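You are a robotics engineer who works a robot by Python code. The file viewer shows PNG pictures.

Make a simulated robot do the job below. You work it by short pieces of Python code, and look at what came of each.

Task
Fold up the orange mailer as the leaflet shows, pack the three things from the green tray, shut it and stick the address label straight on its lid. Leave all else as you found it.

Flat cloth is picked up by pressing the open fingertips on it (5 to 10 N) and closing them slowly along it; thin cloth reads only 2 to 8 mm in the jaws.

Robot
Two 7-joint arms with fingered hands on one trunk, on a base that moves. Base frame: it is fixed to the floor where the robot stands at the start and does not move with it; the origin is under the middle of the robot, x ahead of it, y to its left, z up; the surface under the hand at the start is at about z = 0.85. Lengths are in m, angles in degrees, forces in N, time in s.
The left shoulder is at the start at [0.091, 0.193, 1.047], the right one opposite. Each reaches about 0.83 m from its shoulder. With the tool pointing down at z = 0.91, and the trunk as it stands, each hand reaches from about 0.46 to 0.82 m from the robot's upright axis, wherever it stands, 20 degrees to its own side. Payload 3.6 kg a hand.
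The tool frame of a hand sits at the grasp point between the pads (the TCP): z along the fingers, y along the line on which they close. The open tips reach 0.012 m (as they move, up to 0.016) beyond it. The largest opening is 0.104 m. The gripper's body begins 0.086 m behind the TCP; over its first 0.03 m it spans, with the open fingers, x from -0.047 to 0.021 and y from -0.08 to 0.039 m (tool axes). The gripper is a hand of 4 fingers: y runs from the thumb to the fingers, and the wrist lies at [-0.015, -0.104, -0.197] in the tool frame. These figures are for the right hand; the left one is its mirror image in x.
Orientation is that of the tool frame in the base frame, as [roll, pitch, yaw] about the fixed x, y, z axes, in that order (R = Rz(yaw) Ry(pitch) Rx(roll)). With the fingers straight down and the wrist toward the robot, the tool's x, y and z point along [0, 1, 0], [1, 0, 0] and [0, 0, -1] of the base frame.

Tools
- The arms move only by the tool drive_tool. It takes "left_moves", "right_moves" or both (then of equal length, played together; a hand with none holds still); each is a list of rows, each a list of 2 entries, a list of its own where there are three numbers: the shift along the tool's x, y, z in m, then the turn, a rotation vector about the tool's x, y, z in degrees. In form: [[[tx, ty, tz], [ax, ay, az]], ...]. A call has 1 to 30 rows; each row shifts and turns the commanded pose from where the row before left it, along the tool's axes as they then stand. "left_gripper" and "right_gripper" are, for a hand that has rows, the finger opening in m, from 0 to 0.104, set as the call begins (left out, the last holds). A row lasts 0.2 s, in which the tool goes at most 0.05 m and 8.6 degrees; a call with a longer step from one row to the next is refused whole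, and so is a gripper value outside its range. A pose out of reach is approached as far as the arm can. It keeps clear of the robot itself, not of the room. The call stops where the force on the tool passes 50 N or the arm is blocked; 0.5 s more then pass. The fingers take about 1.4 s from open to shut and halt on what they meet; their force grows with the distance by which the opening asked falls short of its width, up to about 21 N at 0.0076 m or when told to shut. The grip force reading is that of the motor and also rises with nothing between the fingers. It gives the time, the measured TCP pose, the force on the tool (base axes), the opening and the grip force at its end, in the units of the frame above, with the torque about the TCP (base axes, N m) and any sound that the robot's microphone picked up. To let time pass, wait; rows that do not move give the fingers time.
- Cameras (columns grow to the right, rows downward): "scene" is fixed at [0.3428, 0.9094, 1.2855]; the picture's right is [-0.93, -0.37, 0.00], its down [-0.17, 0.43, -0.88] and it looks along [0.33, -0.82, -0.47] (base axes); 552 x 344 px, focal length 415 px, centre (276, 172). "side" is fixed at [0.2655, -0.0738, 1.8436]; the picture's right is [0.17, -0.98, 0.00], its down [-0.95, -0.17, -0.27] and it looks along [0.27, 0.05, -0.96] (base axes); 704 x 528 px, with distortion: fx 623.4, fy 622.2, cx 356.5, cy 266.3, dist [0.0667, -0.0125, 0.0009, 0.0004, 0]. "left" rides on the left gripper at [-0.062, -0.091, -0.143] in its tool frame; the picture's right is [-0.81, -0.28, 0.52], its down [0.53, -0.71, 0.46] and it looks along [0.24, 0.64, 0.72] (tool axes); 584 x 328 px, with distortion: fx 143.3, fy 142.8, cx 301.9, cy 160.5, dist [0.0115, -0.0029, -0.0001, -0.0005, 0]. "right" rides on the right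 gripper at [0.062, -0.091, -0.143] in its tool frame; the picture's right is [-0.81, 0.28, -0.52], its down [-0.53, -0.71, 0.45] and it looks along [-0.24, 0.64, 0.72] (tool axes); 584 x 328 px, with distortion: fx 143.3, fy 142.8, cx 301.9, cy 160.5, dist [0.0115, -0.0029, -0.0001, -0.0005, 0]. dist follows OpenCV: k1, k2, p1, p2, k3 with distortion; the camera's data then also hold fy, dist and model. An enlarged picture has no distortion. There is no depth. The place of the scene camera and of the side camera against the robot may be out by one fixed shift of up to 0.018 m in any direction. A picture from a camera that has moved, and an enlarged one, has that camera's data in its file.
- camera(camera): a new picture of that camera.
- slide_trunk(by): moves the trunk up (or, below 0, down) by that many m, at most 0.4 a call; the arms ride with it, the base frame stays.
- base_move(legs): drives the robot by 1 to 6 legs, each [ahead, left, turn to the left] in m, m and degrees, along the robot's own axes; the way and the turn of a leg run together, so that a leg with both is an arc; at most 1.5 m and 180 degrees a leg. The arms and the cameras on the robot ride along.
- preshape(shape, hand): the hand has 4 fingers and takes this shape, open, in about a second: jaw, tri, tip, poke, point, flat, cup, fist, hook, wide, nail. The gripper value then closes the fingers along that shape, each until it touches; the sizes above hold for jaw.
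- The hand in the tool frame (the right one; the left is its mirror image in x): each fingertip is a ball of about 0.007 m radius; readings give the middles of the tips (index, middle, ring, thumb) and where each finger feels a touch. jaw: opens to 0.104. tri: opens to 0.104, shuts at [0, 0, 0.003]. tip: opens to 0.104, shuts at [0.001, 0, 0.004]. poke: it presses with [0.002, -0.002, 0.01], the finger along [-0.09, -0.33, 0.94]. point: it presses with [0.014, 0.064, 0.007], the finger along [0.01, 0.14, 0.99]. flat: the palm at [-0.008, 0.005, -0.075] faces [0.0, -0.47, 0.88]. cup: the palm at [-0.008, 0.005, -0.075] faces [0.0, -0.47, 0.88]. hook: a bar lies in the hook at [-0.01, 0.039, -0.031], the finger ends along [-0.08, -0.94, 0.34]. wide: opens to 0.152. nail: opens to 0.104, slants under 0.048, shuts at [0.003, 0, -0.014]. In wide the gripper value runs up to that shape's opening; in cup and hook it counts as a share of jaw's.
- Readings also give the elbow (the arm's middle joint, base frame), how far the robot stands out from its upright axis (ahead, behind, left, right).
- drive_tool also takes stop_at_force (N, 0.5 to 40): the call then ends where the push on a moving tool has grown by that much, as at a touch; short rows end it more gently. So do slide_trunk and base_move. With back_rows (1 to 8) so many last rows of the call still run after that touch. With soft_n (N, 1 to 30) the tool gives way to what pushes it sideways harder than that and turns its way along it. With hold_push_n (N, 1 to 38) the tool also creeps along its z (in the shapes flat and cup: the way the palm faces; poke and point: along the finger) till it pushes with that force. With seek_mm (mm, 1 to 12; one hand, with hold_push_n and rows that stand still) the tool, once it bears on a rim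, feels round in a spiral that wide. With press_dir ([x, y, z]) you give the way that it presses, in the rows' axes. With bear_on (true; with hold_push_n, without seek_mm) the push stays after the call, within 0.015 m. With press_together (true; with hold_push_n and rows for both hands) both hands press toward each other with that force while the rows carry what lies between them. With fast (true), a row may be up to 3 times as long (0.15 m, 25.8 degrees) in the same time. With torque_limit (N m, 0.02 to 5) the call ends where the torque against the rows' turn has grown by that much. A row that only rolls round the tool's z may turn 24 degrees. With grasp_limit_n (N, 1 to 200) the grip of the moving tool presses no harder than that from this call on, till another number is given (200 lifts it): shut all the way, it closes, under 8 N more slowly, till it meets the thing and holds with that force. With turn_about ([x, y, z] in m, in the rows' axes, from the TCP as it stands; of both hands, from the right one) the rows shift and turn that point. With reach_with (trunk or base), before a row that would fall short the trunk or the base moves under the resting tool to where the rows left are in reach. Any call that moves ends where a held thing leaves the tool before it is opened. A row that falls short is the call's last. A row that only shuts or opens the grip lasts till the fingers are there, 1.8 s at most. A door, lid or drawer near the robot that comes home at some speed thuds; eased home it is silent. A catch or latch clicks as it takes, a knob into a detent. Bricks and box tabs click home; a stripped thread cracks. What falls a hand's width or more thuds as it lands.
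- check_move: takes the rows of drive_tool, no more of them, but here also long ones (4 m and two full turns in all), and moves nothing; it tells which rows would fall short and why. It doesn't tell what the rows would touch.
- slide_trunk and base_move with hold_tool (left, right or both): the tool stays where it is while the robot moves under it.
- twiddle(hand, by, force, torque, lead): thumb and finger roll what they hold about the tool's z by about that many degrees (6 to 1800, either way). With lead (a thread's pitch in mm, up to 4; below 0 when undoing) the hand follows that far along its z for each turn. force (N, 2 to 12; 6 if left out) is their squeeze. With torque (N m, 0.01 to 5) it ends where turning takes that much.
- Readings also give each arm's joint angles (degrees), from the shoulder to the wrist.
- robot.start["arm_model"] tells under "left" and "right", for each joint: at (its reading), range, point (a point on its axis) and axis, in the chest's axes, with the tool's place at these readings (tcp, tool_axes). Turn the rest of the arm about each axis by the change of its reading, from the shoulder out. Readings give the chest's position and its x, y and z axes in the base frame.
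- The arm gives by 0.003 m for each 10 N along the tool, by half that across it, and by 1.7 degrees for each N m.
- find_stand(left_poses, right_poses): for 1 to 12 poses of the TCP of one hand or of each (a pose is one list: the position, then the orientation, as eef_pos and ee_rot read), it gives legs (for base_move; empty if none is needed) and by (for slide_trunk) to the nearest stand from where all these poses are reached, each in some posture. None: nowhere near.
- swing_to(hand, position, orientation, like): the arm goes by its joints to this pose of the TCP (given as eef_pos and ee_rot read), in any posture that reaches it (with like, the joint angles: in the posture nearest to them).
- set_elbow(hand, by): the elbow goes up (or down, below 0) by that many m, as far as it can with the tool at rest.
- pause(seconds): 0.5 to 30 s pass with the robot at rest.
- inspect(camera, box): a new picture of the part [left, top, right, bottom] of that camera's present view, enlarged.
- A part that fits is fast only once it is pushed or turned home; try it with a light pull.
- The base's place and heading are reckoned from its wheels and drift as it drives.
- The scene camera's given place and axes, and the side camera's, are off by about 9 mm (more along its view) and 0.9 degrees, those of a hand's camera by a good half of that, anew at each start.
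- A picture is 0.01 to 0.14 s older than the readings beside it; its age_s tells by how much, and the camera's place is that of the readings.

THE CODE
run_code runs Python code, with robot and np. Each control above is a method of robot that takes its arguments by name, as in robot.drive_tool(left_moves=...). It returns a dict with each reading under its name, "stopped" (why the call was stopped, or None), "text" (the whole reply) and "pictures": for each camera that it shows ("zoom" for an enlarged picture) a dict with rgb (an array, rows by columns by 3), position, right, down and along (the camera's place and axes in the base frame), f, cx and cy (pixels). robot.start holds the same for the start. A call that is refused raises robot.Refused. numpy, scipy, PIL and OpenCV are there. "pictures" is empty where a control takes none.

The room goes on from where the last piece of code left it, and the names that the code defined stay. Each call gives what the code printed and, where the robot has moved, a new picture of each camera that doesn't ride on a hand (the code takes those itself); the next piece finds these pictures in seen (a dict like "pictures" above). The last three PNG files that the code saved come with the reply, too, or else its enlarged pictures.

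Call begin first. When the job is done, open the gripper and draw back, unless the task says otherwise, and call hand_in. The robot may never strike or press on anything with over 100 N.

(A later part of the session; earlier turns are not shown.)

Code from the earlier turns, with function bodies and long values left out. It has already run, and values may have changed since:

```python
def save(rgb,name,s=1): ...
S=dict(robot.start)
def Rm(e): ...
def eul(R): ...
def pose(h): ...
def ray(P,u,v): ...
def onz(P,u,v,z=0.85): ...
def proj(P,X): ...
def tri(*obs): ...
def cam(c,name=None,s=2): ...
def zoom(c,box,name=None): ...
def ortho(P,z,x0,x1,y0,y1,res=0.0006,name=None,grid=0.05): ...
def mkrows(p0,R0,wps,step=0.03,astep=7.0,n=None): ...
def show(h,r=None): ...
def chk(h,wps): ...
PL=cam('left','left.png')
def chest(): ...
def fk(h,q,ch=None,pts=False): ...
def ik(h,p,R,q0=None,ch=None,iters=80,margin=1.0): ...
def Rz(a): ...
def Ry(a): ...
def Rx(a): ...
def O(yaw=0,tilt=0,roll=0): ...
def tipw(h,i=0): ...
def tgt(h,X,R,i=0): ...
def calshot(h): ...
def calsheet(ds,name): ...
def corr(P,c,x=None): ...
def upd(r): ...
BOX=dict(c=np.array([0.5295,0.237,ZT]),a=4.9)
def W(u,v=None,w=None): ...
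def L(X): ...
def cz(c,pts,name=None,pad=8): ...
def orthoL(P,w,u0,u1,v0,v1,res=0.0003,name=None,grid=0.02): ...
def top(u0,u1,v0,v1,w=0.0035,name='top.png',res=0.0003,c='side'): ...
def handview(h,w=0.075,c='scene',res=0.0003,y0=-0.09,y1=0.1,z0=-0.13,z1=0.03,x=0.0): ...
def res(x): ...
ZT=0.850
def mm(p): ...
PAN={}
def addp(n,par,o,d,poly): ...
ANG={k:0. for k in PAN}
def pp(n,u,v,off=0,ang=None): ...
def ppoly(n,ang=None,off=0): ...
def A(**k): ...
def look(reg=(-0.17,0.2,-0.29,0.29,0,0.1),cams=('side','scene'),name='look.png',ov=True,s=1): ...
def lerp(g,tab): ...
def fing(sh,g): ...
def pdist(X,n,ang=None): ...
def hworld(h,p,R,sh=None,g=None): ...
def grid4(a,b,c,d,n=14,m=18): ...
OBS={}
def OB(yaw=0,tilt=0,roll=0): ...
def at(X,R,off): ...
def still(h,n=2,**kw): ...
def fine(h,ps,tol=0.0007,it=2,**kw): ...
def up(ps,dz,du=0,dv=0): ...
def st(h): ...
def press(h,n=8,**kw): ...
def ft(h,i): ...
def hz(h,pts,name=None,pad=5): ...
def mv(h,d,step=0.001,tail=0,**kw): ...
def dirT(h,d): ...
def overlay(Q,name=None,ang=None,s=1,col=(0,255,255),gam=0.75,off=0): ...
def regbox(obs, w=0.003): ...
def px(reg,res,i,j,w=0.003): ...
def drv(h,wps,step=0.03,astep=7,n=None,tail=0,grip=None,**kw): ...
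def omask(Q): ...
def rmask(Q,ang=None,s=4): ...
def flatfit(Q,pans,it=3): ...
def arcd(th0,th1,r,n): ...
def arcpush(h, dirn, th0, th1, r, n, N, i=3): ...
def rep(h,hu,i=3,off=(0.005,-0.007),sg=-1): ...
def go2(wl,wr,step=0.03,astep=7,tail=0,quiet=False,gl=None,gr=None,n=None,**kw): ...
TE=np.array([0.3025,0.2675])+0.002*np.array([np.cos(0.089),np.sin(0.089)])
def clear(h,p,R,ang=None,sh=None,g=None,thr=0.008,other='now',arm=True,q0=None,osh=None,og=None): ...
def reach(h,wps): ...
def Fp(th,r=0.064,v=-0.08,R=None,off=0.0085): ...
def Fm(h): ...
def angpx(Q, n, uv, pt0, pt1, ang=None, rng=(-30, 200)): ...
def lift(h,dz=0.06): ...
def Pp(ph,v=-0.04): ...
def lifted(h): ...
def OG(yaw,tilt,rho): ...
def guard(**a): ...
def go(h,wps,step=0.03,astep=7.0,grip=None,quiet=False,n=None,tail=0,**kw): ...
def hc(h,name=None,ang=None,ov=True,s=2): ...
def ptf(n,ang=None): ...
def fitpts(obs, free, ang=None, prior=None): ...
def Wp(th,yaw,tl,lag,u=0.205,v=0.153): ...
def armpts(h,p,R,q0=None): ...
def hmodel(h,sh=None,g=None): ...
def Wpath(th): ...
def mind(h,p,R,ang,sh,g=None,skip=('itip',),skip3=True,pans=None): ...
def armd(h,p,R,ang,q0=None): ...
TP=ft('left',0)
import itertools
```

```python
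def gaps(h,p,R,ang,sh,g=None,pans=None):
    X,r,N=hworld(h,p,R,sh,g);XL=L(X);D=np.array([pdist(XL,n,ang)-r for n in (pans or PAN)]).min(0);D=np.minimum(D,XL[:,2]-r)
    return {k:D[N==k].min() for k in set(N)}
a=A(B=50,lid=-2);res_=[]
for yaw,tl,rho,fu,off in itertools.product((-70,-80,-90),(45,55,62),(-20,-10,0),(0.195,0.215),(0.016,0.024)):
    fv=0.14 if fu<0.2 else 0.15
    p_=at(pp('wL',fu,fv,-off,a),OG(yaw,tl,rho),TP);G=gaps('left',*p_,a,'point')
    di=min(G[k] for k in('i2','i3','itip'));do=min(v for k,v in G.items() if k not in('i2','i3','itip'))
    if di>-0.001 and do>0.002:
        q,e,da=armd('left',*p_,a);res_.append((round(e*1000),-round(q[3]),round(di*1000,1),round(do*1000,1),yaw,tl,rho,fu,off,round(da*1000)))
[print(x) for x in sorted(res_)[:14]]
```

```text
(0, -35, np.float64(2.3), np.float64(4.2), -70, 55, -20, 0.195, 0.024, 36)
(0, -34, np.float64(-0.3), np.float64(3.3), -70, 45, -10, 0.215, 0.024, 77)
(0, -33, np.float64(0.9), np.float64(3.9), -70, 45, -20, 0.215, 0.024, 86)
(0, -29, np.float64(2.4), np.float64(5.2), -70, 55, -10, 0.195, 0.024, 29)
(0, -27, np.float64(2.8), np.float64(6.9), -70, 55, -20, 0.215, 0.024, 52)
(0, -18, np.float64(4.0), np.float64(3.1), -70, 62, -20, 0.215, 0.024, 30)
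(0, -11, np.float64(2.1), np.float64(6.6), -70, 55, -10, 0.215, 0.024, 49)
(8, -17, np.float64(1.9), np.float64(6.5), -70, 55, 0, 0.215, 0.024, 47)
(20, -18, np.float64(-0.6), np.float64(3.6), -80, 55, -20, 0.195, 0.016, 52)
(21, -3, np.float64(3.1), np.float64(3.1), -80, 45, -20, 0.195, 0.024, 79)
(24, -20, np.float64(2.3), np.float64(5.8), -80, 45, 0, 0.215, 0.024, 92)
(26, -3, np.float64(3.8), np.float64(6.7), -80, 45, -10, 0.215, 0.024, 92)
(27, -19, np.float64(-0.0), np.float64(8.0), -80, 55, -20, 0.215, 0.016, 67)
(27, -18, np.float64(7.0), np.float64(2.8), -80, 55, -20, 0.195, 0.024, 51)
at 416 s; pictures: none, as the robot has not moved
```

```python
lift('right',0.11)
ph=at([-0.005,-0.236,0.0105],OB(22,0,0),[0,0,0.003])
print(clear('right',*ph,g=0.08,ang=A(B=137,lid=10),thr=0.03,other=None));reach('right',[up(ph,0.11),ph])
K2=np.array([(50,-72,50,-18,.215,.150,.024),(65,-80,52,-20,.225,.150,.016),(80,-90,50,-20,.235,.148,.0095),(110,-100,40,-10,.245,.146,.0085),(140,-100,32,0,.245,.146,.0085)])
def P2(th):
    k=[np.interp(th,K2[:,0],K2[:,j]) for j in range(1,7)];dl=np.interp(th,[50,70],[-2,10])
    a=A(B=th,lid=dl,wL=max(0,dl*0.8));return at(pp('wL',k[3],k[4],-k[5],a),OG(*k[:3]),TP),a
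q0=None
for th in(50,58,65,72,80,95,110,125,137):
    p_,a=P2(th);G=gaps('left',*p_,a,'point');q,e,da=armd('left',*p_,a,q0);q0=q
    print(th,np.round(L(p_[0]+p_[1]@TP),3),[(k,round(v*1000,1)) for k,v in sorted(G.items(),key=lambda x:x[1])[:4]],np.round(q),round(e,4),round(da,3))
p_,a=P2(50);pre=up(p_,0.0,0.0,0.06)
reach('left',[up(pre,0.04,-0.05,0.02),pre,p_]+[P2(t)[0] for t in(65,80,110,137)])
```

```text
right t418 tcp [ -9.9  11.8 113. ] idx [-3.5, 66.0, 108.6] mid [12.4, 62.5, 108.5] th [-21.4, -41.4, 110.5] F [ 0.5  0.2 -0.2] w 0.0941 touch None elb [0.3225, -0.086, 1.0342]  
right t418 tcp [-10.1  12.1 121.4] idx [-3.7, 66.4, 117.0] mid [12.2, 62.8, 116.9] th [-21.5, -41.1, 118.9] F [ 0.3 -0.4  0.3] w 0.0941 touch None elb [0.3266, -0.0844, 1.0378]  
eBR:i2 16, SR:itip 12, TR:itip 6, IR:itip 0, table:itip 3
right every row is in reach
50 [0.185 0.15  0.09 ] [(np.str_('i2'), np.float64(2.6)), (np.str_('i1'), np.float64(6.2)), (np.str_('i3'), np.float64(7.4)), (np.str_('ttip'), np.float64(14.8))] [ 77.  30. -33.  22. 129. -86. -89.] 0.0001 0.068
58 [0.165 0.151 0.117] [(np.str_('i2'), np.float64(3.7)), (np.str_('i3'), np.float64(6.2)), (np.str_('i1'), np.float64(8.9)), (np.str_('ttip'), np.float64(10.6))] [ 74.  34. -32.  32. 131. -87. -83.] 0.0001 0.078
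65 [0.142 0.151 0.136] [(np.str_('i2'), np.float64(5.5)), (np.str_('i3'), np.float64(5.7)), (np.str_('itip'), np.float64(6.8)), (np.str_('ttip'), np.float64(9.5))] [ 70.  37. -30.  41. 133. -88. -79.] 0.0001 0.083
72 [0.118 0.15  0.15 ] [(np.str_('itip'), np.float64(3.5)), (np.str_('i3'), np.float64(4.3)), (np.str_('i2'), np.float64(5.9)), (np.str_('ttip'), np.float64(9.7))] [ 69.  39. -30.  46. 134. -91. -77.] 0.0 0.091
80 [0.093 0.149 0.159] [(np.str_('itip'), np.float64(-0.1)), (np.str_('i3'), np.float64(1.5)), (np.str_('i2'), np.float64(4.8)), (np.str_('ttip'), np.float64(8.8))] [ 69.  40. -31.  48. 135. -96. -76.] 0.0 0.095
95 [0.05  0.148 0.163] [(np.str_('itip'), np.float64(-0.7)), (np.str_('i3'), np.float64(1.9)), (np.str_('i2'), np.float64(7.1)), (np.str_('ttip'), np.float64(10.0))] [ 65.  44. -30.  60. 135. -96. -77.] 0.0 0.109
110 [0.006 0.147 0.155] [(np.str_('itip'), np.float64(-1.3)), (np.str_('i3'), np.float64(2.2)), (np.str_('i2'), np.float64(9.3)), (np.str_('ttip'), np.float64(11.7))] [ 61.  49. -30.  70. 134. -96. -80.] 0.0 0.119
125 [-0.031  0.147  0.132] [(np.str_('itip'), np.float64(-1.4)), (np.str_('i3'), np.float64(2.6)), (np.str_('i2'), np.float64(10.7)), (np.str_('ttip'), np.float64(12.8))] [ 52.  55. -27.  83. 133. -90. -84.] 0.0001 0.121
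137 [-0.056  0.147  0.107] [(np.str_('itip'), np.float64(-1.4)), (np.str_('i3'), np.float64(3.0)), (np.str_('i2'), np.float64(11.7)), (np.str_('ttip'), np.float64(14.0))] [ 45.  59. -25.  90. 131. -84. -89.] 0.0 0.12
left left hand would fall short: row 2, 3 (row 2: the arm is stretched; short by 0.029 m and 0.0 degrees; another posture of the arm reaches the last pose; with reach_with the robot looks for a place from which the rows are in reach)
at 418 s; pictures: scene, side
```

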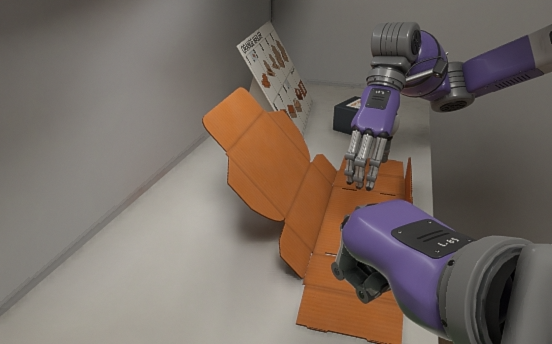

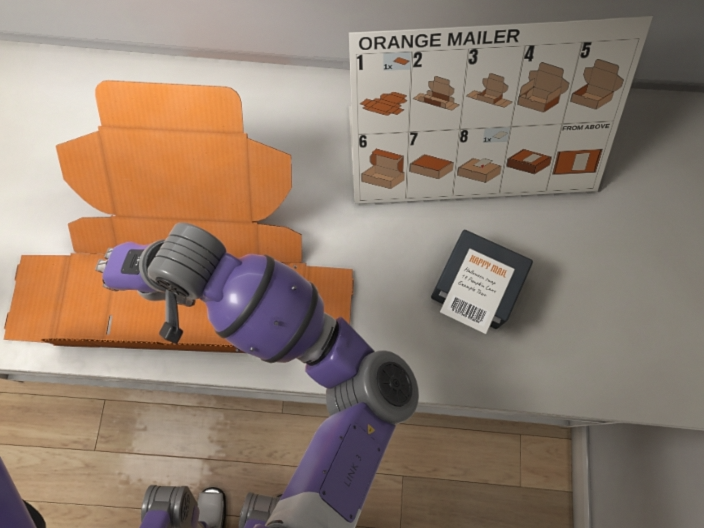

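```python
r=upd(robot.slide_trunk(by=-0.03));print(S['chest position'])
p_,a=P2(50);fd=p_[1]@np.array([0,0.14,0.99]);pre=(p_[0]-0.05*fd+[0,0,-0.008],p_[1])
print(clear('left',*pre,ang=a,thr=0.02,other=None))
reach('left',[up(pre,0.05,-0.05,0.02),pre,p_]+[P2(t)[0] for t in(65,80,110,137)])
reach('right',[up(ph,0.12,0.0,0.1),up(ph,0.10),ph]);print(np.round(ik('right',*ph)[0]),np.round(ik('right',*ph)[2][3],2))
```

```text
[0.053, 0.1918, 1.1841]
wL:itip 9
left every row is in reach
right every row is in reach
[ 43.  60. -27. 128.  48. -66.  23.] [ 0.17 -0.26  1.02]
at 419 s; pictures: scene, side
```

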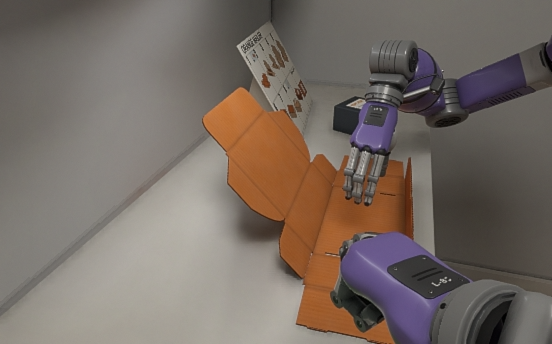

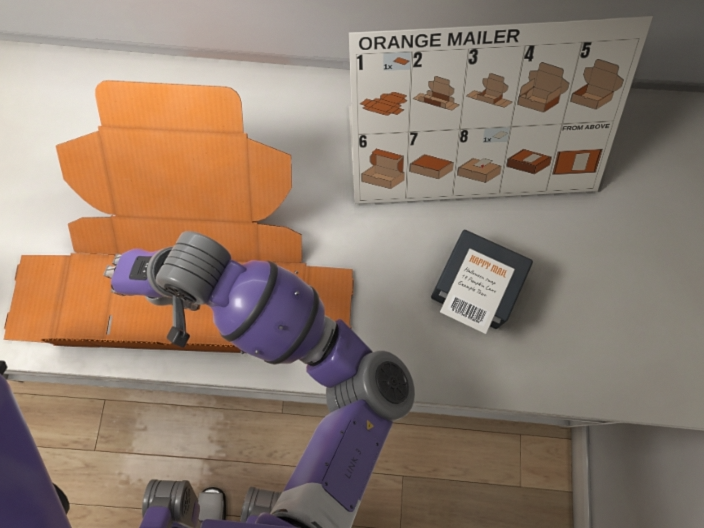

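```python
go('right',[(W(-0.005,-0.08,0.13),OB(55,0,0)),up(ph,0.11),up(ph,0.015)],step=0.03,grip=0.082);fine('right',up(ph,0.005))
press('right',28)
go('left',[up(pre,0.05,-0.05,0.04),up(pre,0,0,0.015)],step=0.03);fine('left',pre);print(clear('left',*pose('left'),thr=0.02))
go('left',[p_],step=0.008,tail=1);print(clear('left',*pose('left'),thr=0.02),S['left_joint angles'])
look((-0.1,0.25,-0.28,0.28,0,0.25),name='a.png');hc('right','b.png')
```

```text
right t423 tcp [  -7.8 -236.2   28.3] idx [34.4, -212.8, 23.9] mid [40.6, -228.2, 23.8] th [-53.0, -255.0, 25.3] F [-0.2 -0.1  0.5] w 0.0829 touch None elb [0.1752, -0.2546, 1.0186]  
right t425 tcp [  -1.6 -236.1   14.2] idx [40.7, -212.8, 10.2] mid [45.8, -229.1, 11.4] th [-48.2, -255.2, 10.7] F [-1.  -1.1 27.3] w 0.0808 touch [None, [-0.0087, 0.0462, 0.0103], None, [0.0033, -0.0562, 0.0105]] elb [0.1746, -0.2545, 1.0108]  
left t428 tcp [164.9 247.2  66.3] idx [179.0, 204.3, 112.4] mid [169.6, 296.0, 98.6] th [161.5, 243.2, 110.1] F [-0.1 -0.4 -0.6] w 0.0959 touch None elb [0.2615, 0.5669, 1.0307]  
wL:itip 7
left t432 tcp [170.9 190.3  40.7] idx [185.3, 147.5, 86.8] mid [174.9, 239.1, 73.1] th [167.4, 186.2, 84.4] F [0.2 1.  0.7] w 0.0959 touch None elb [0.254, 0.5463, 0.9947]  
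wL:i2 4 [71.2, 28.9, -7.2, 40.9, 107.5, -86.9, -75.8]
at 432 s; pictures: scene, side, a.png, b.png
```

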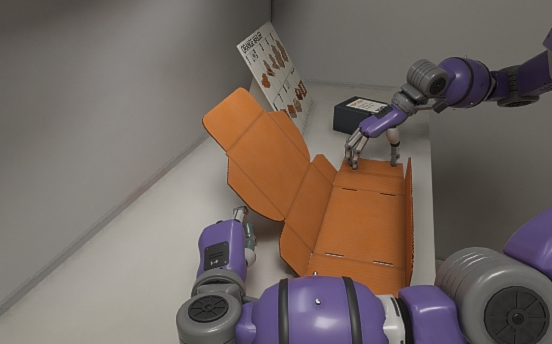

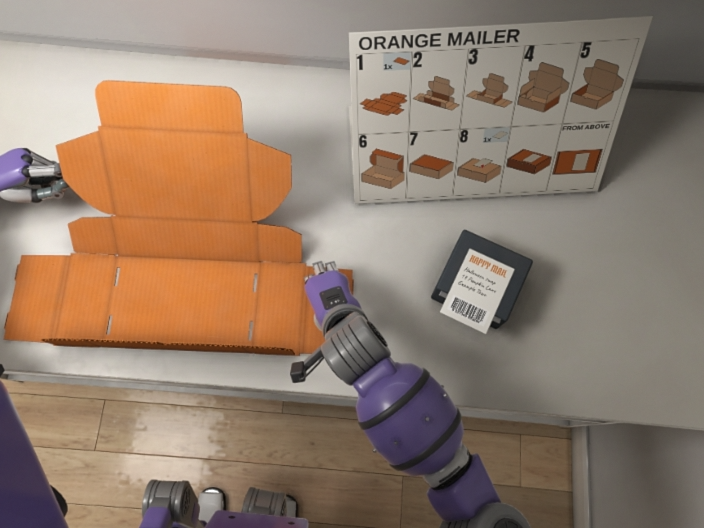

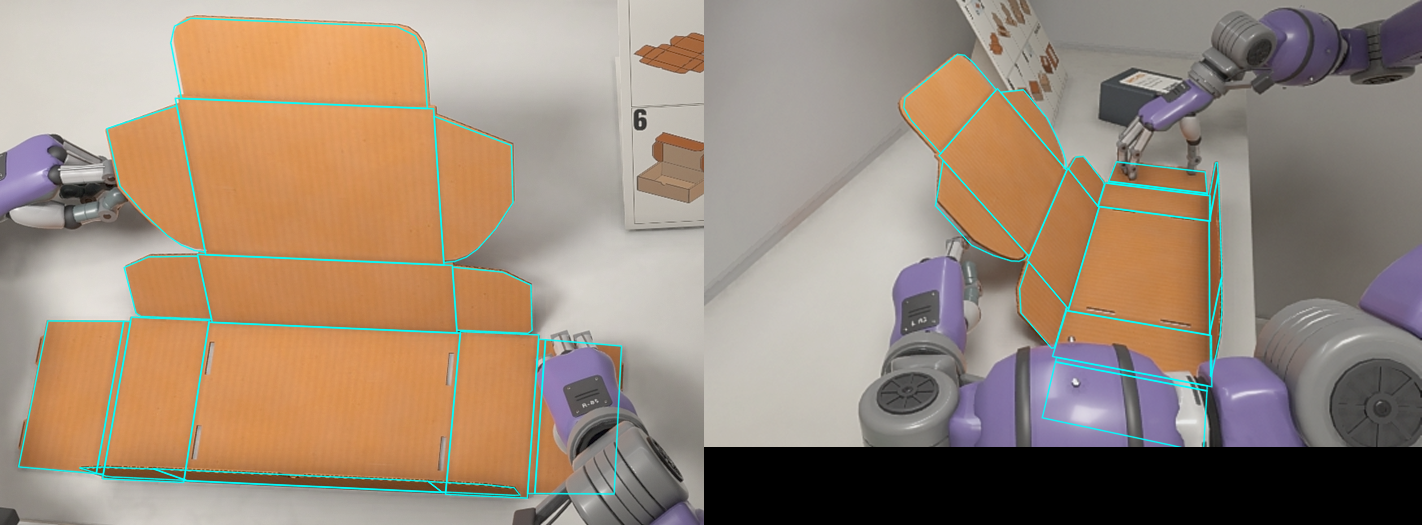

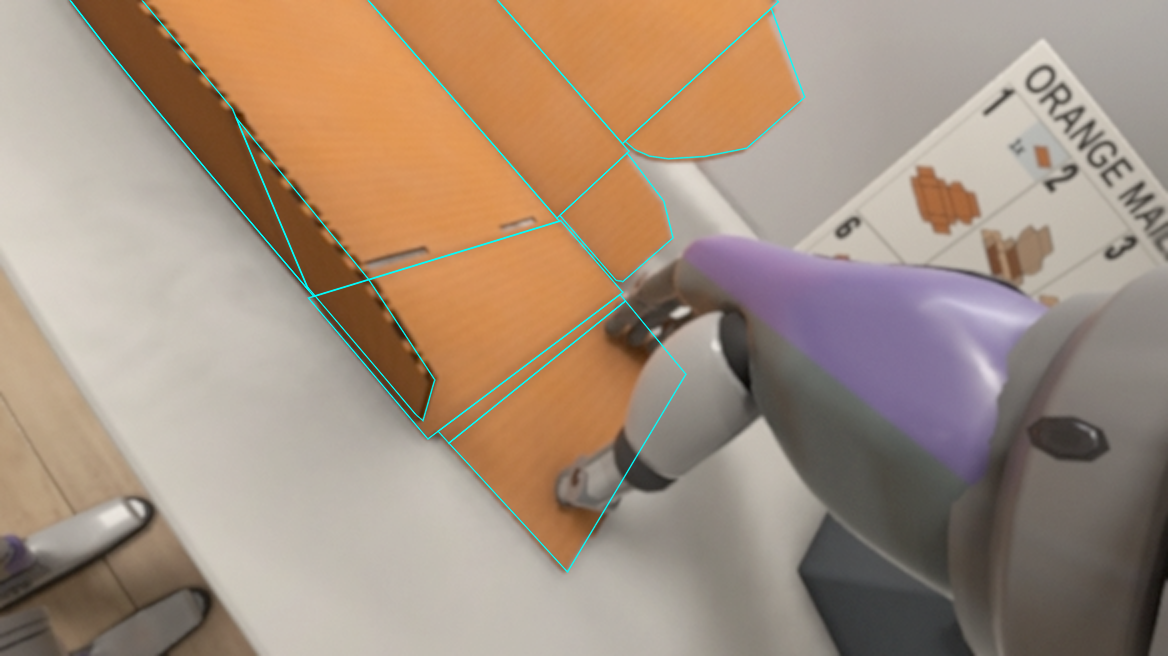

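```python
go('left',[P2(t)[0] for t in np.arange(54,112.1,3.625)],n=1,tail=2);print(S['left_joint angles'])
ANG.update(B=112,lid=10,wL=8);look((-0.15,0.15,-0.28,0.28,0,0.28),name='a.png');hc('right','b.png');st('right')
```

```text
left t437 tcp [ 15.8 193.5 110.3] idx [0.4, 148.1, 153.5] mid [39.3, 232.7, 147.3] th [4.7, 190.6, 152.9] F [ 0.2 -0.2 -0.2] w 0.0 touch [[-0.0194, 0.0674, 0.0055], None, None, None] elb [0.1842, 0.5939, 0.9844]  
[57.6, 40.7, -8.1, 76.6, 122.2, -104.2, -67.8]
right t437 tcp [  -2. -235.   14.] idx [37.2, -211.8, 10.4] mid [47.9, -227.2, 11.3] th [-48.3, -255.6, 10.7] F [-0.1 -0.4 26.9] w 0.083 touch [[0.0086, 0.0492, 0.0109], [-0.0085, 0.0491, 0.0114], None, [0.0036, -0.0571, 0.0102]] elb [0.1714, -0.2512, 1.0105]
at 437 s; pictures: scene, side, a.png, b.png
```

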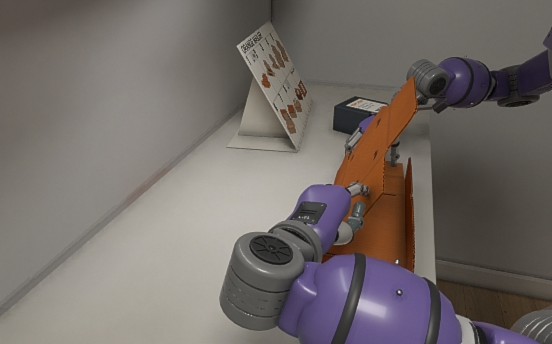

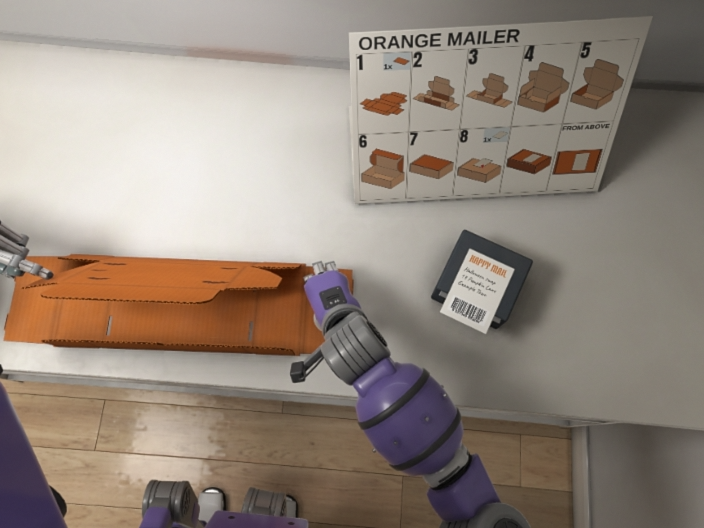

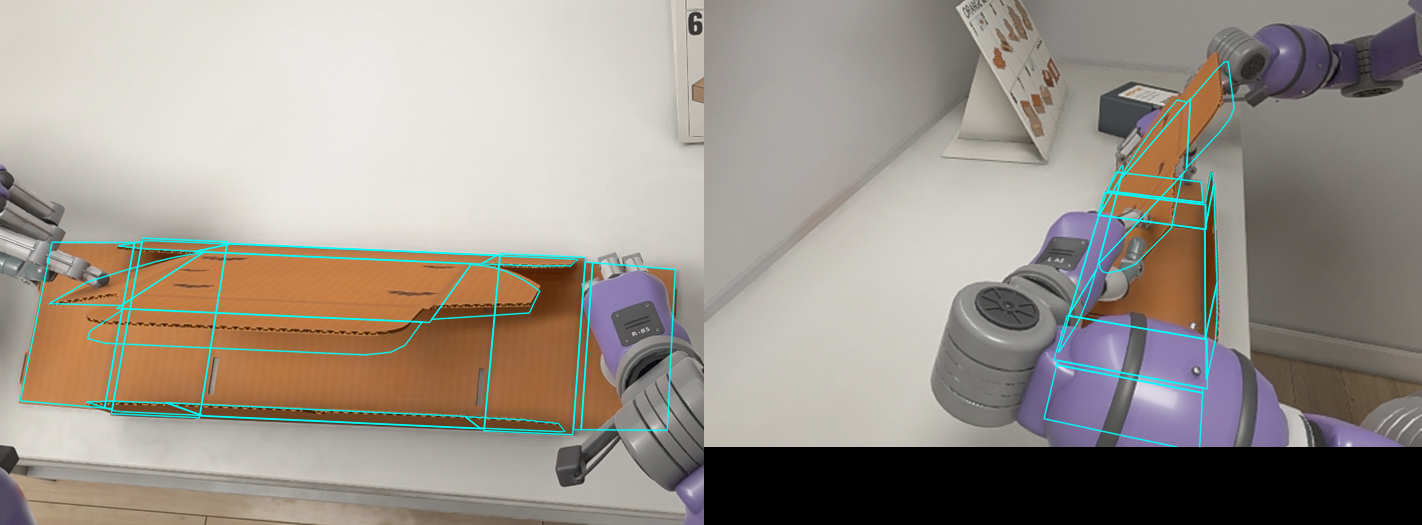

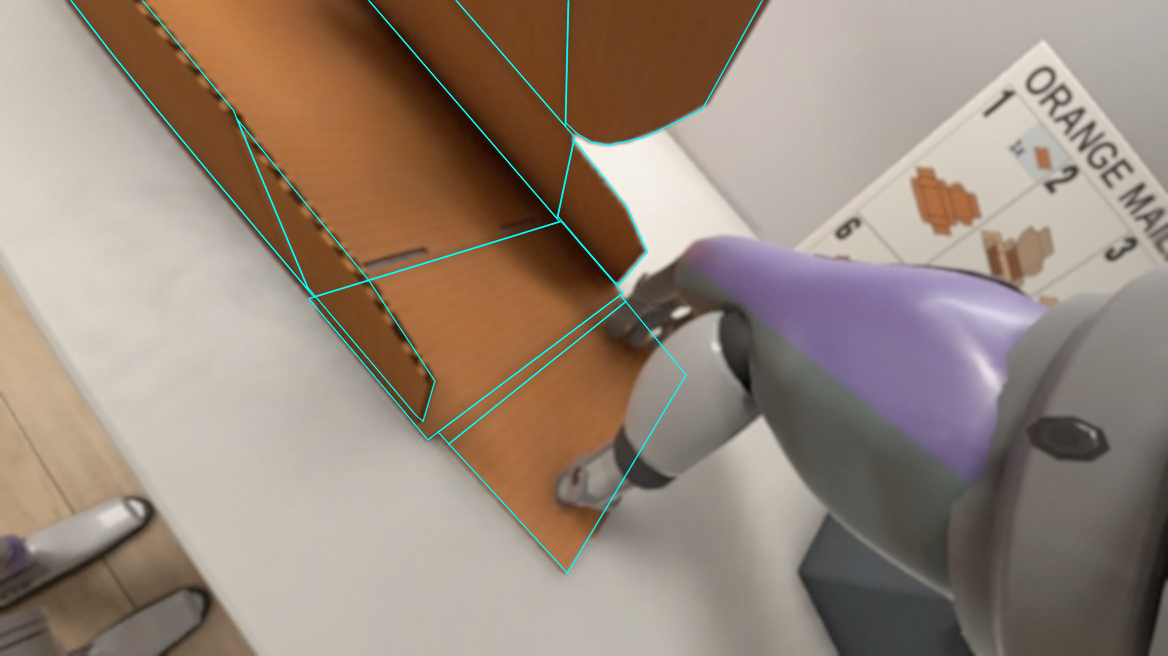

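```python
go('left',[P2(t)[0] for t in np.linspace(115,129,5)],n=1,tail=3)
ANG.update(B=131,lid=5,wL=8);hc('right','b.png')
go('left',[P2(t)[0] for t in np.linspace(124,68,12)],n=1,tail=2)
ANG.update(B=88,lid=0,wL=0);look((-0.1,0.15,-0.28,0.28,0,0.3),name='a.png');hc('right','c.png');st('right')
```

```text
left t439 tcp [-18.7 194.6  84.9] idx [-39.1, 146.9, 120.5] mid [0.4, 230.6, 127.2] th [-34.7, 188.7, 125.5] F [0.8 0.5 1.1] w 0.0959 touch [[-0.0181, 0.0644, 0.0062], None, None, None] elb [0.1405, 0.6077, 0.972]  
left t442 tcp [120.3 192.8  92.3] idx [129.2, 152.9, 140.5] mid [133.6, 242.6, 120.6] th [117.6, 192.7, 136.3] F [-0.3 -1.4 -0.1] w 0.0959 touch None elb [0.2305, 0.5669, 0.9917]  
right t442 tcp [  -2.1 -234.9   14. ] idx [37.1, -211.8, 10.4] mid [47.8, -227.2, 11.3] th [-48.4, -255.6, 10.7] F [ 1.5  0.1 27.2] w 0.0832 touch [[0.0093, 0.0504, 0.0113], [-0.0091, 0.048, 0.0114], None, [0.0029, -0.0563, 0.009]] elb [0.1727, -0.2496, 1.0112]
at 442 s; pictures: scene, side, b.png, a.png, c.png
```

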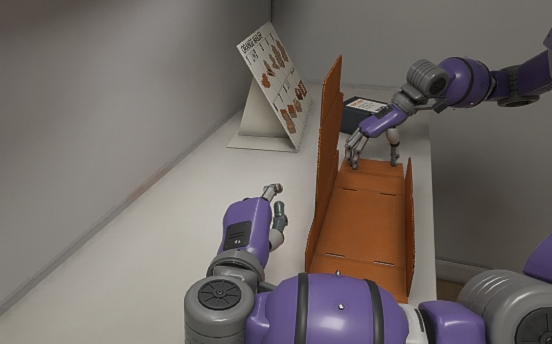

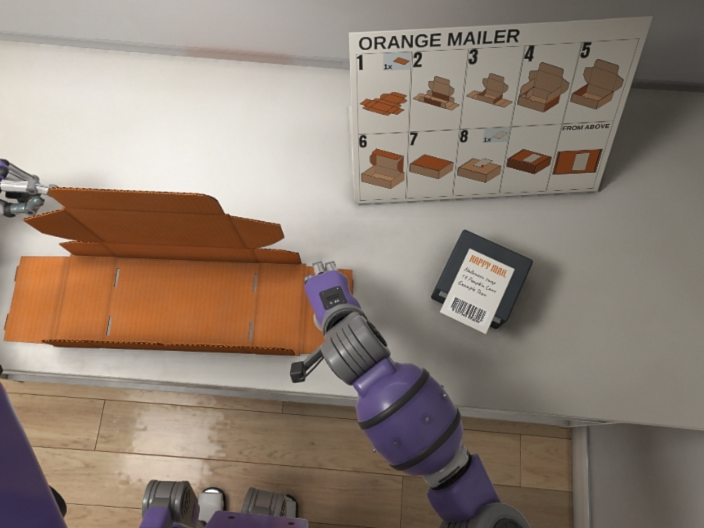

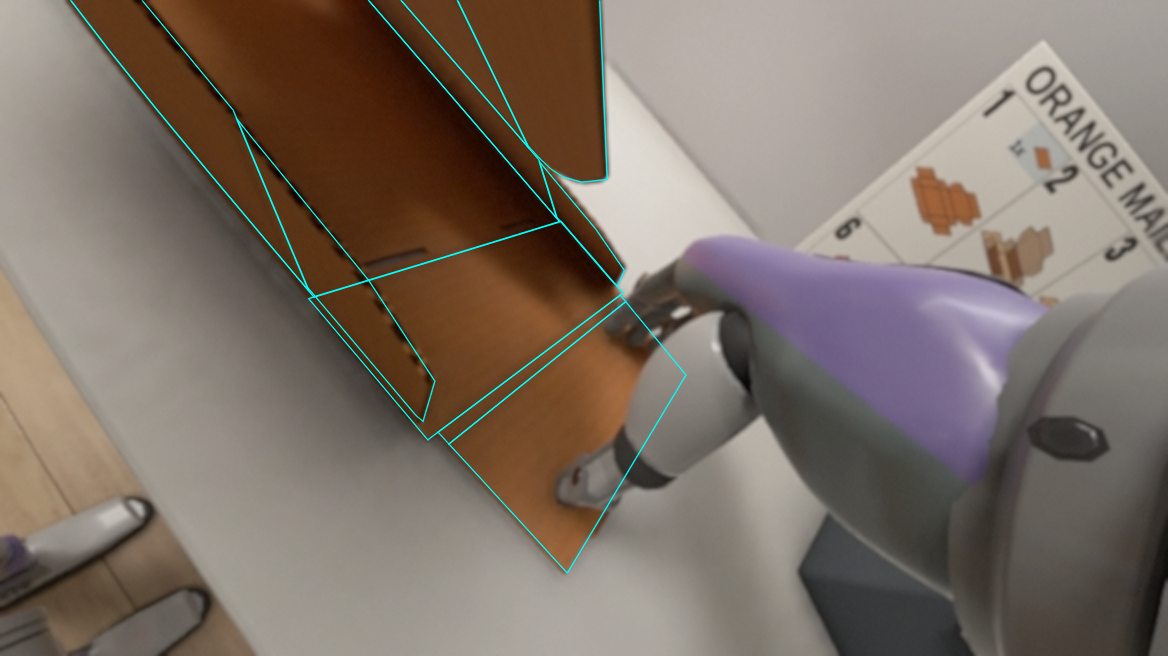

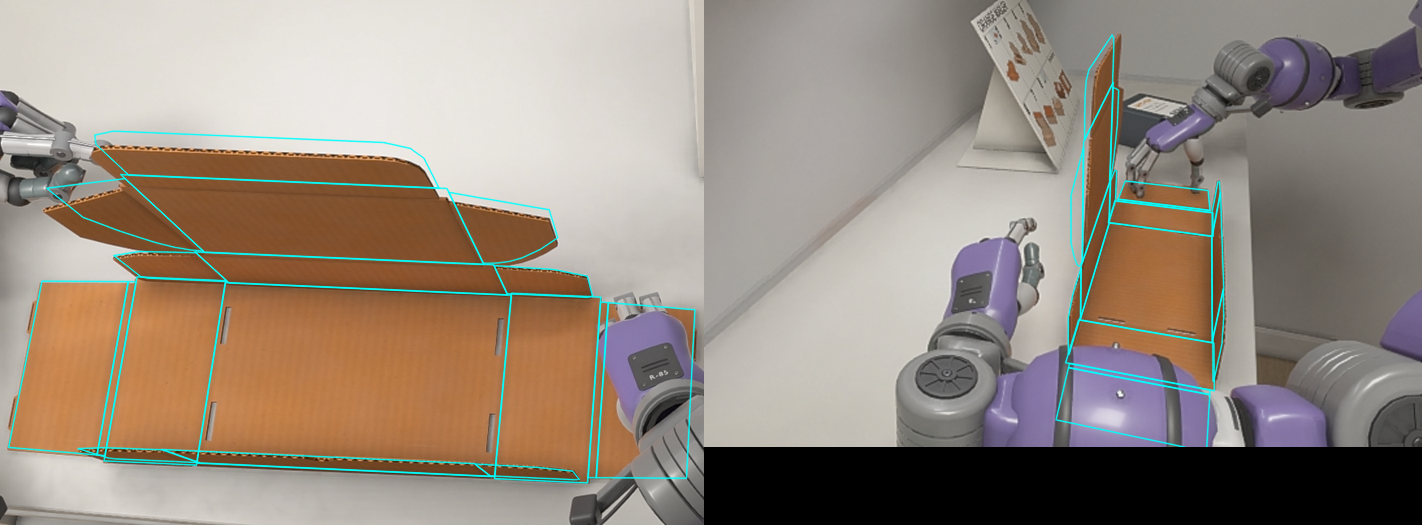

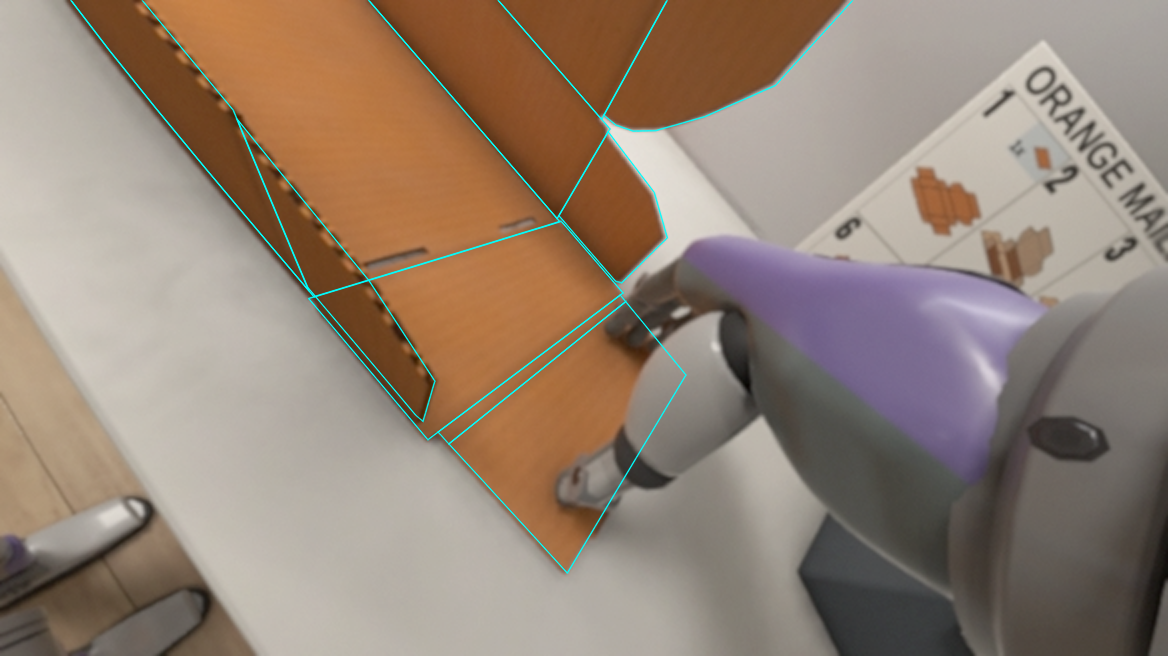

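```python
ANG.update(B=88.5,lid=1.5,wL=6,F=86.5)
PL['Rt']=Rm([180,0.1,90]);Q=corr(PL,'left')
tc=np.array([onz(Q,u/2,v/2,0.862) for u,v in[(621,386),(597,525),(503,491)]]);print(tc)
ortho(Q,0.862,0.35,0.8,0.6,1.1,0.0007,'a.png')
OBS['tray']=(grid4(tc[1]+[0,0,0.015],tc[0]+[0,0,0.015],tc[2]+[0,0,0.015],tc[2]+tc[0]-tc[1]+[0,0,0.015],10,10),0.015)
def earpath(h,n,keys,TPt):
    g=1 if n[-1]=='L' else -1;su=-1 if n[1]=='F' else 1
    def f(ps_):
        k=[np.interp(ps_,keys[:,0],keys[:,j]) for j in(1,2,3)];a=A(**{n:ps_})
        return at(pp(n,su*(0.0762+0.044),g*(0.1175+0.056),-0.0085,a),OG(g*k[0],k[1],k[2]),TPt),a
    return f
def simpath(h,f,ths,sh,g=None,k=3):
    q0=None
    for th in ths:
        p_,a=f(th);G=gaps(h,*p_,a,sh,g);q,e,da=armd(h,*p_,a,q0);q0=q
        print(th,np.round(L(p_[0])*1000),[(str(k_),round(float(v)*1000,1)) for k_,v in sorted(G.items(),key=lambda x:x[1])[:k+1]],np.round(q),round(e,4),round(da,3),[s_ for s_ in clear(h,*p_,ang=a,sh=sh,g=g,thr=-1,q0=q).split(', ') if s_])
KB=np.array([(-20,-90,32,0),(20,-90,32,0),(60,-72,28,0),(100,-50,25,0),(140,-40,25,0)],float)
KF=np.array([(-20,-80,25,0),(60,-88,25,0),(140,-88,25,0)],float)
fB=earpath('left','eBL',KB,TP);fF=earpath('left','eFL',KF,TP)
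simpath('left',fB,(-12,0,20,40,60,80,100,120,140),'point');simpath('left',fF,(-12,0,30,60,90,120,140),'point')
```

```text
[[0.5528 0.6459 0.862 ]
 [0.3897 0.7459 0.862 ]
 [0.4904 0.9141 0.862 ]]
-12 [111. 224.  10.] [('i3', -3.8), ('i2', -3.8), ('itip', -0.6), ('i1', 13.6)] [  70.   35.  -16.   46.  105. -100.  -96.] 0.0 0.063 ['tray:wrist 24']
0 [ 99. 227.  11.] [('i3', -1.0), ('i2', -1.0), ('itip', -0.7), ('i1', 15.3)] [ 67.  37. -15.  51. 106. -99. -94.] 0.0 0.06 []
20 [ 79. 226.  11.] [('itip', -0.7), ('i3', 0.8), ('i2', 3.7), ('i1', 19.7)] [ 61.  39. -12.  59. 108. -97. -91.] 0.0 0.056 []
40 [ 53. 222.  14.] [('itip', -0.6), ('i3', 1.5), ('i2', 5.8), ('i1', 22.4)] [ 45.  44.  -5.  80. 109. -84. -80.] 0.0 0.054 []
60 [ 29. 210.  16.] [('itip', -0.6), ('i3', 2.2), ('i2', 7.6), ('i1', 25.1)] [ 32.  46.   1.  97. 106. -72. -70.] 0.0 0.06 []
80 [  8. 191.  18.] [('itip', -0.5), ('i3', 2.6), ('i2', 8.8), ('i1', 26.9)] [ 19.  47.   5. 112.  98. -57. -56.] 0.0 0.077 []
100 [ -6. 168.  19.] [('itip', -0.4), ('i3', 3.0), ('i2', 9.7), ('i1', 28.2)] [ 11.  47.   5. 125.  79. -46. -35.] 0.0 0.093 []
120 [ -6. 147.  19.] [('itip', -0.2), ('i3', 3.5), ('i2', 11.0), ('t1', 22.9)] [ 12.  44.   2. 129.  65. -45. -22.] 0.0002 0.094 []
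140 [ -0. 127.  19.] [('itip', -0.0), ('i3', 3.8), ('i2', 11.4), ('t1', 21.6)] [ 14.  38.  -1. 132.  51. -48. -13.] 0.0001 0.089 []
-12 [-95. 229.  16.] [('i3', -2.7), ('i2', -2.7), ('itip', 0.8), ('i1', 14.2)] [  5.  48.  20. 113. 111. -79. -75.] 0.0 0.1 []
0 [-82. 232.  17.] [('i3', -0.4), ('i2', -0.4), ('itip', 0.8), ('i1', 15.6)] [ 10.  50.  17. 110. 112. -80. -75.] 0.0 0.094 []
30 [-50. 228.  19.] [('itip', 0.6), ('i3', 2.1), ('i2', 5.0), ('i1', 21.2)] [ 21.  51.   7. 103. 112. -82. -76.] 0.0 0.084 []
60 [-23. 210.  20.] [('itip', 0.4), ('i3', 3.3), ('i2', 9.2), ('i1', 27.1)] [ 32.  50.  -2.  98. 111. -83. -76.] 0.0 0.075 []
90 [-12. 184.  21.] [('itip', -0.0), ('i3', 3.7), ('i2', 11.1), ('i1', 29.4)] [ 36.  48.  -6.  99. 108. -81. -73.] 0.0 0.07 []
120 [-15. 154.  21.] [('itip', -0.4), ('i3', 3.0), ('i2', 9.8), ('i1', 25.6)] [ 37.  46.  -8. 103. 106. -79. -69.] 0.0 0.067 []
140 [-25. 138.  20.] [('itip', -0.6), ('i3', 2.0), ('i2', 7.3), ('i1', 19.6)] [ 35.  46.  -9. 107. 104. -76. -67.] 0.0 0.065 []
at 442 s; pictures: a.png
```

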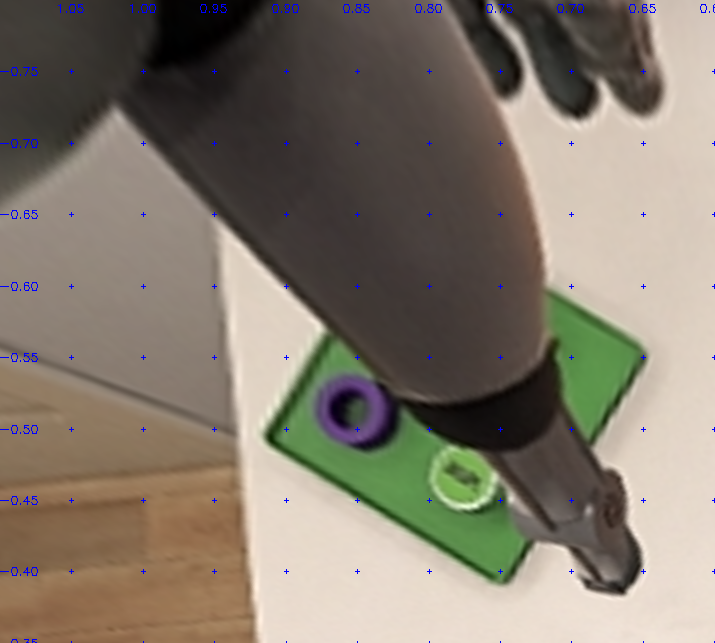

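```python
KB=np.array([(-20,-92,27,0),(20,-92,27,0),(60,-72,27,0),(100,-50,25,0),(140,-40,25,0)],float)
KF=np.array([(-20,-76,25,0),(0,-76,25,0),(60,-88,25,0),(140,-88,25,0)],float)
fB=earpath('left','eBL',KB,TP);fF=earpath('left','eFL',KF,TP)
p0=up(fB(0)[0],0,0.012)
go('left',[up(p0,0.07,0.005,0.035),up(p0,0.02,0,0.01),p0],step=0.02);print(clear('left',*pose('left'),thr=0.02))
go('left',[fB(t)[0] for t in np.arange(0,139,6)],n=1,tail=3)
ANG.update(eBL=138);look((-0.1,0.1,0.0,0.2,0,0.1),name='a.png')
go('left',[fB(t)[0] for t in np.arange(130,69,-10)],n=1,tail=1)
ANG.update(eBL=92);look((-0.1,0.1,0.0,0.2,0,0.1),name='b.png');hc('right','c.png')
```

```text
left t444 tcp [112.5 228.2  15.6] idx [97.5, 173.6, 43.7] mid [123.5, 259.5, 64.1] th [95.0, 214.0, 53.5] F [ 1.   0.8 -0.2] w 0.0959 touch None elb [0.2441, 0.5762, 1.0124]  
eBL:itip 11
left t450 tcp [  0.1 130.5  19. ] idx [33.7, 84.1, 45.1] mid [-16.4, 157.7, 68.4] th [0.9, 107.2, 56.4] F [-0.9  1.3 -0.6] w 0.0959 touch [[-0.0098, 0.0684, 0.0049], None, None, None] elb [0.0116, 0.5775, 0.9297]  
left t452 tcp [ 16.2 199.6  19.5] idx [26.7, 141.8, 47.2] mid [12.4, 232.2, 68.2] th [6.4, 179.0, 57.2] F [-0.4 -0.3  0. ] w 0.0959 touch None elb [0.0588, 0.6336, 0.982]
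at 452 s; pictures: scene, side, a.png, b.png, c.png
```

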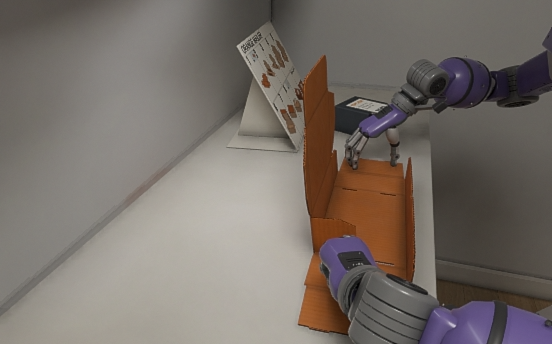

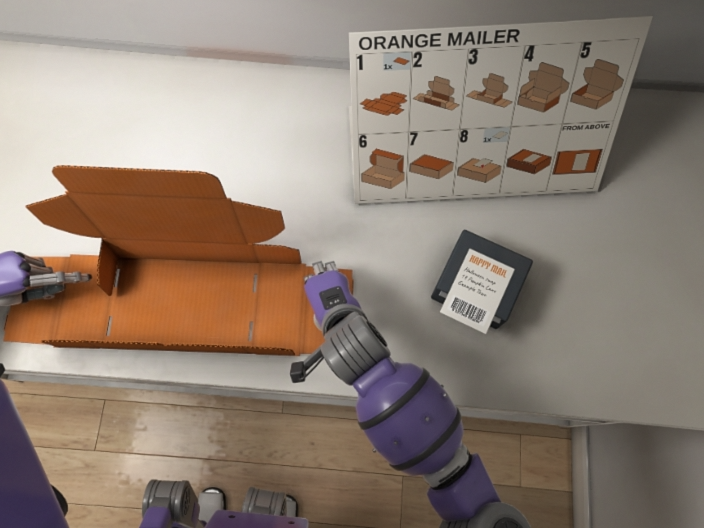

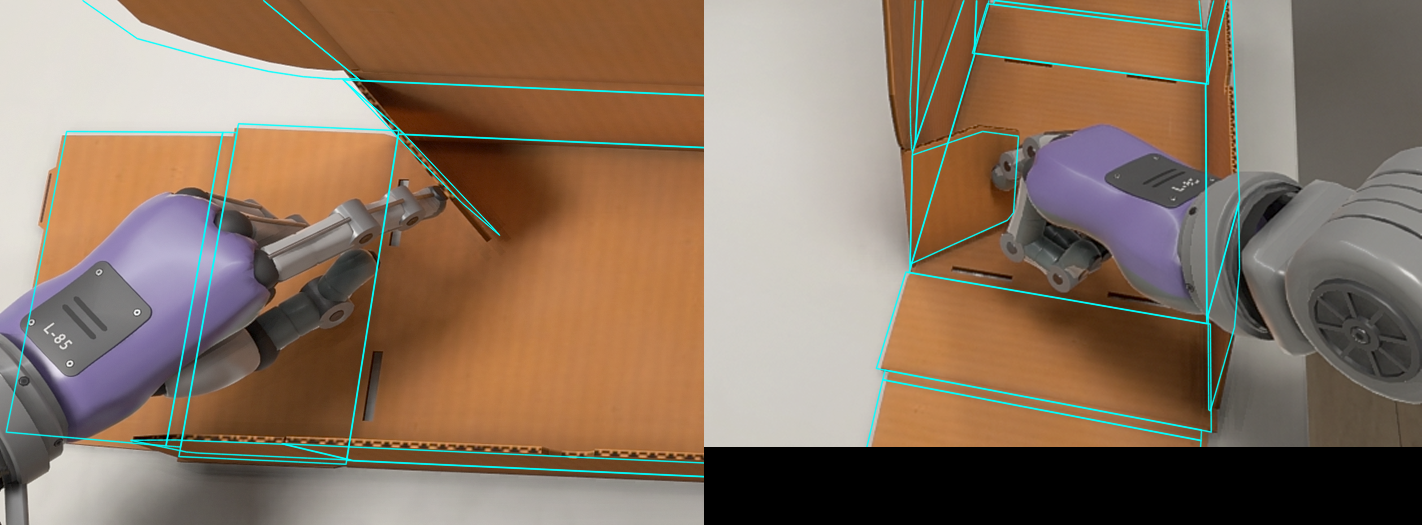

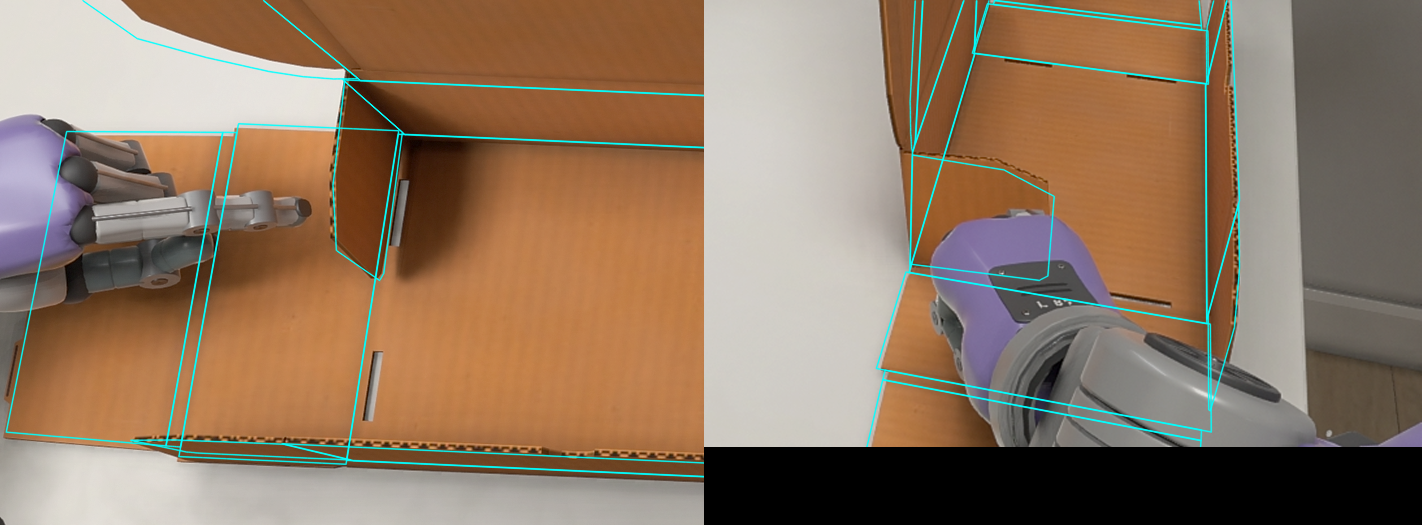

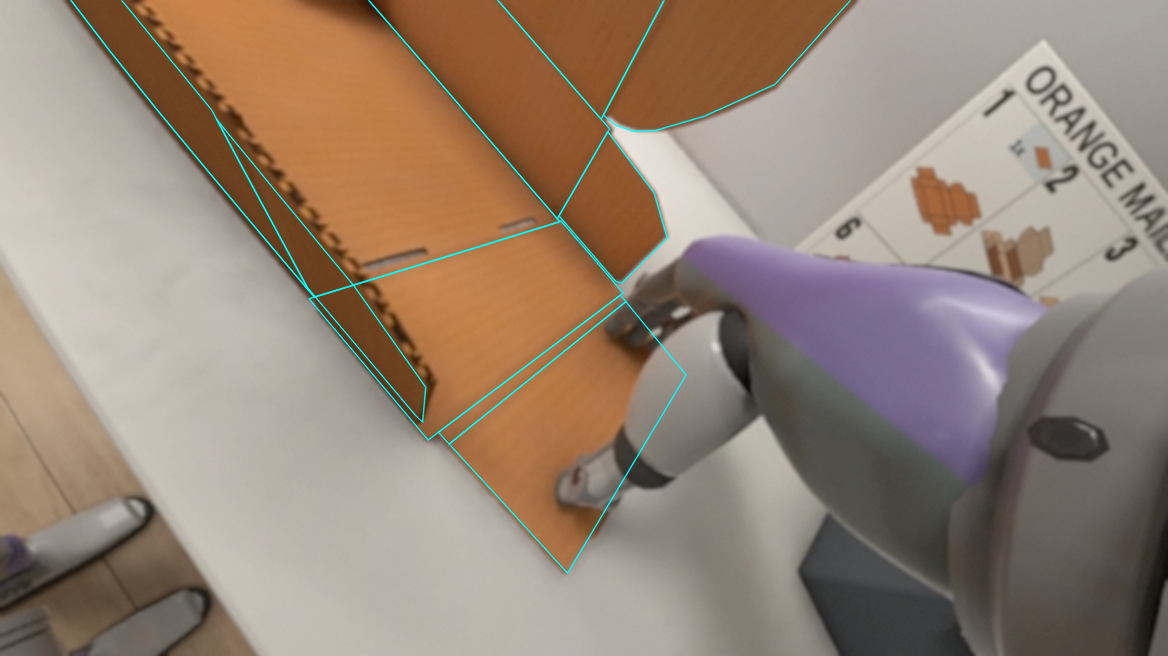

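```python
ANG.update(B=84,lid=0.5,F=88.5,eBL=91);BOX['a']+=0.25;BOX['c']=W(-0.001,0,0)
fF=earpath('left','eFL',KF,TP)
p0=up(fF(0)[0],0,-0.012)
go('left',[up(pose('left'),0.01,-0.01,0.075),up(p0,0.012,-0.003,0.045),p0],step=0.02);print(clear('left',*pose('left'),thr=0.02))
go('left',[fF(t)[0] for t in np.arange(0,139,6)],n=1,tail=3)
ANG.update(eFL=138);look((-0.1,0.1,0.0,0.2,0,0.1),name='a.png')
go('left',[fF(t)[0] for t in np.arange(130,69,-10)],n=1,tail=1)
go('left',[up(pose('left'),0.02,0,0.06),(W(-0.02,0.40,0.18),OG(-50,25,0))],step=0.03)
ANG.update(eFL=91);look((-0.1,0.12,-0.2,0.28,0,0.15),name='b.png');hc('left','c.png')
```

```text
left t455 tcp [-98.1 234.8  15.2] idx [-97.3, 175.2, 41.2] mid [-95.5, 266.2, 64.8] th [-110.8, 215.1, 52.6] F [ 0.1 -0.1 -0.1] w 0.0959 touch None elb [-0.033, 0.6307, 1.0015]  
eFL:itip 12
left t461 tcp [-21.6 137.9  19.2] idx [-33.3, 81.5, 46.5] mid [-12.7, 168.4, 68.6] th [-38.0, 121.5, 56.6] F [0.8 1.5 0.1] w 0.0959 touch [[-0.0173, 0.0683, 0.0041], None, None, None] elb [0.0966, 0.6209, 0.9743]  
left t463 tcp [-16.3 202.6  19.6] idx [-28.2, 146.0, 46.2] mid [-8.0, 232.8, 69.4] th [-33.1, 185.9, 56.7] F [-0.3  0.8 -0.3] w 0.0002 touch None elb [0.0858, 0.6359, 0.9871]  
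left t465 tcp [-20.3 399.3 180. ] idx [4.6, 347.3, 207.1] mid [-31.9, 428.8, 229.5] th [-23.5, 376.2, 217.4] F [-0.1  0.2  0.6] w 0.0002 touch None elb [0.0019, 0.6651, 1.0478]
at 465 s; pictures: scene, side, a.png, b.png, c.png
```

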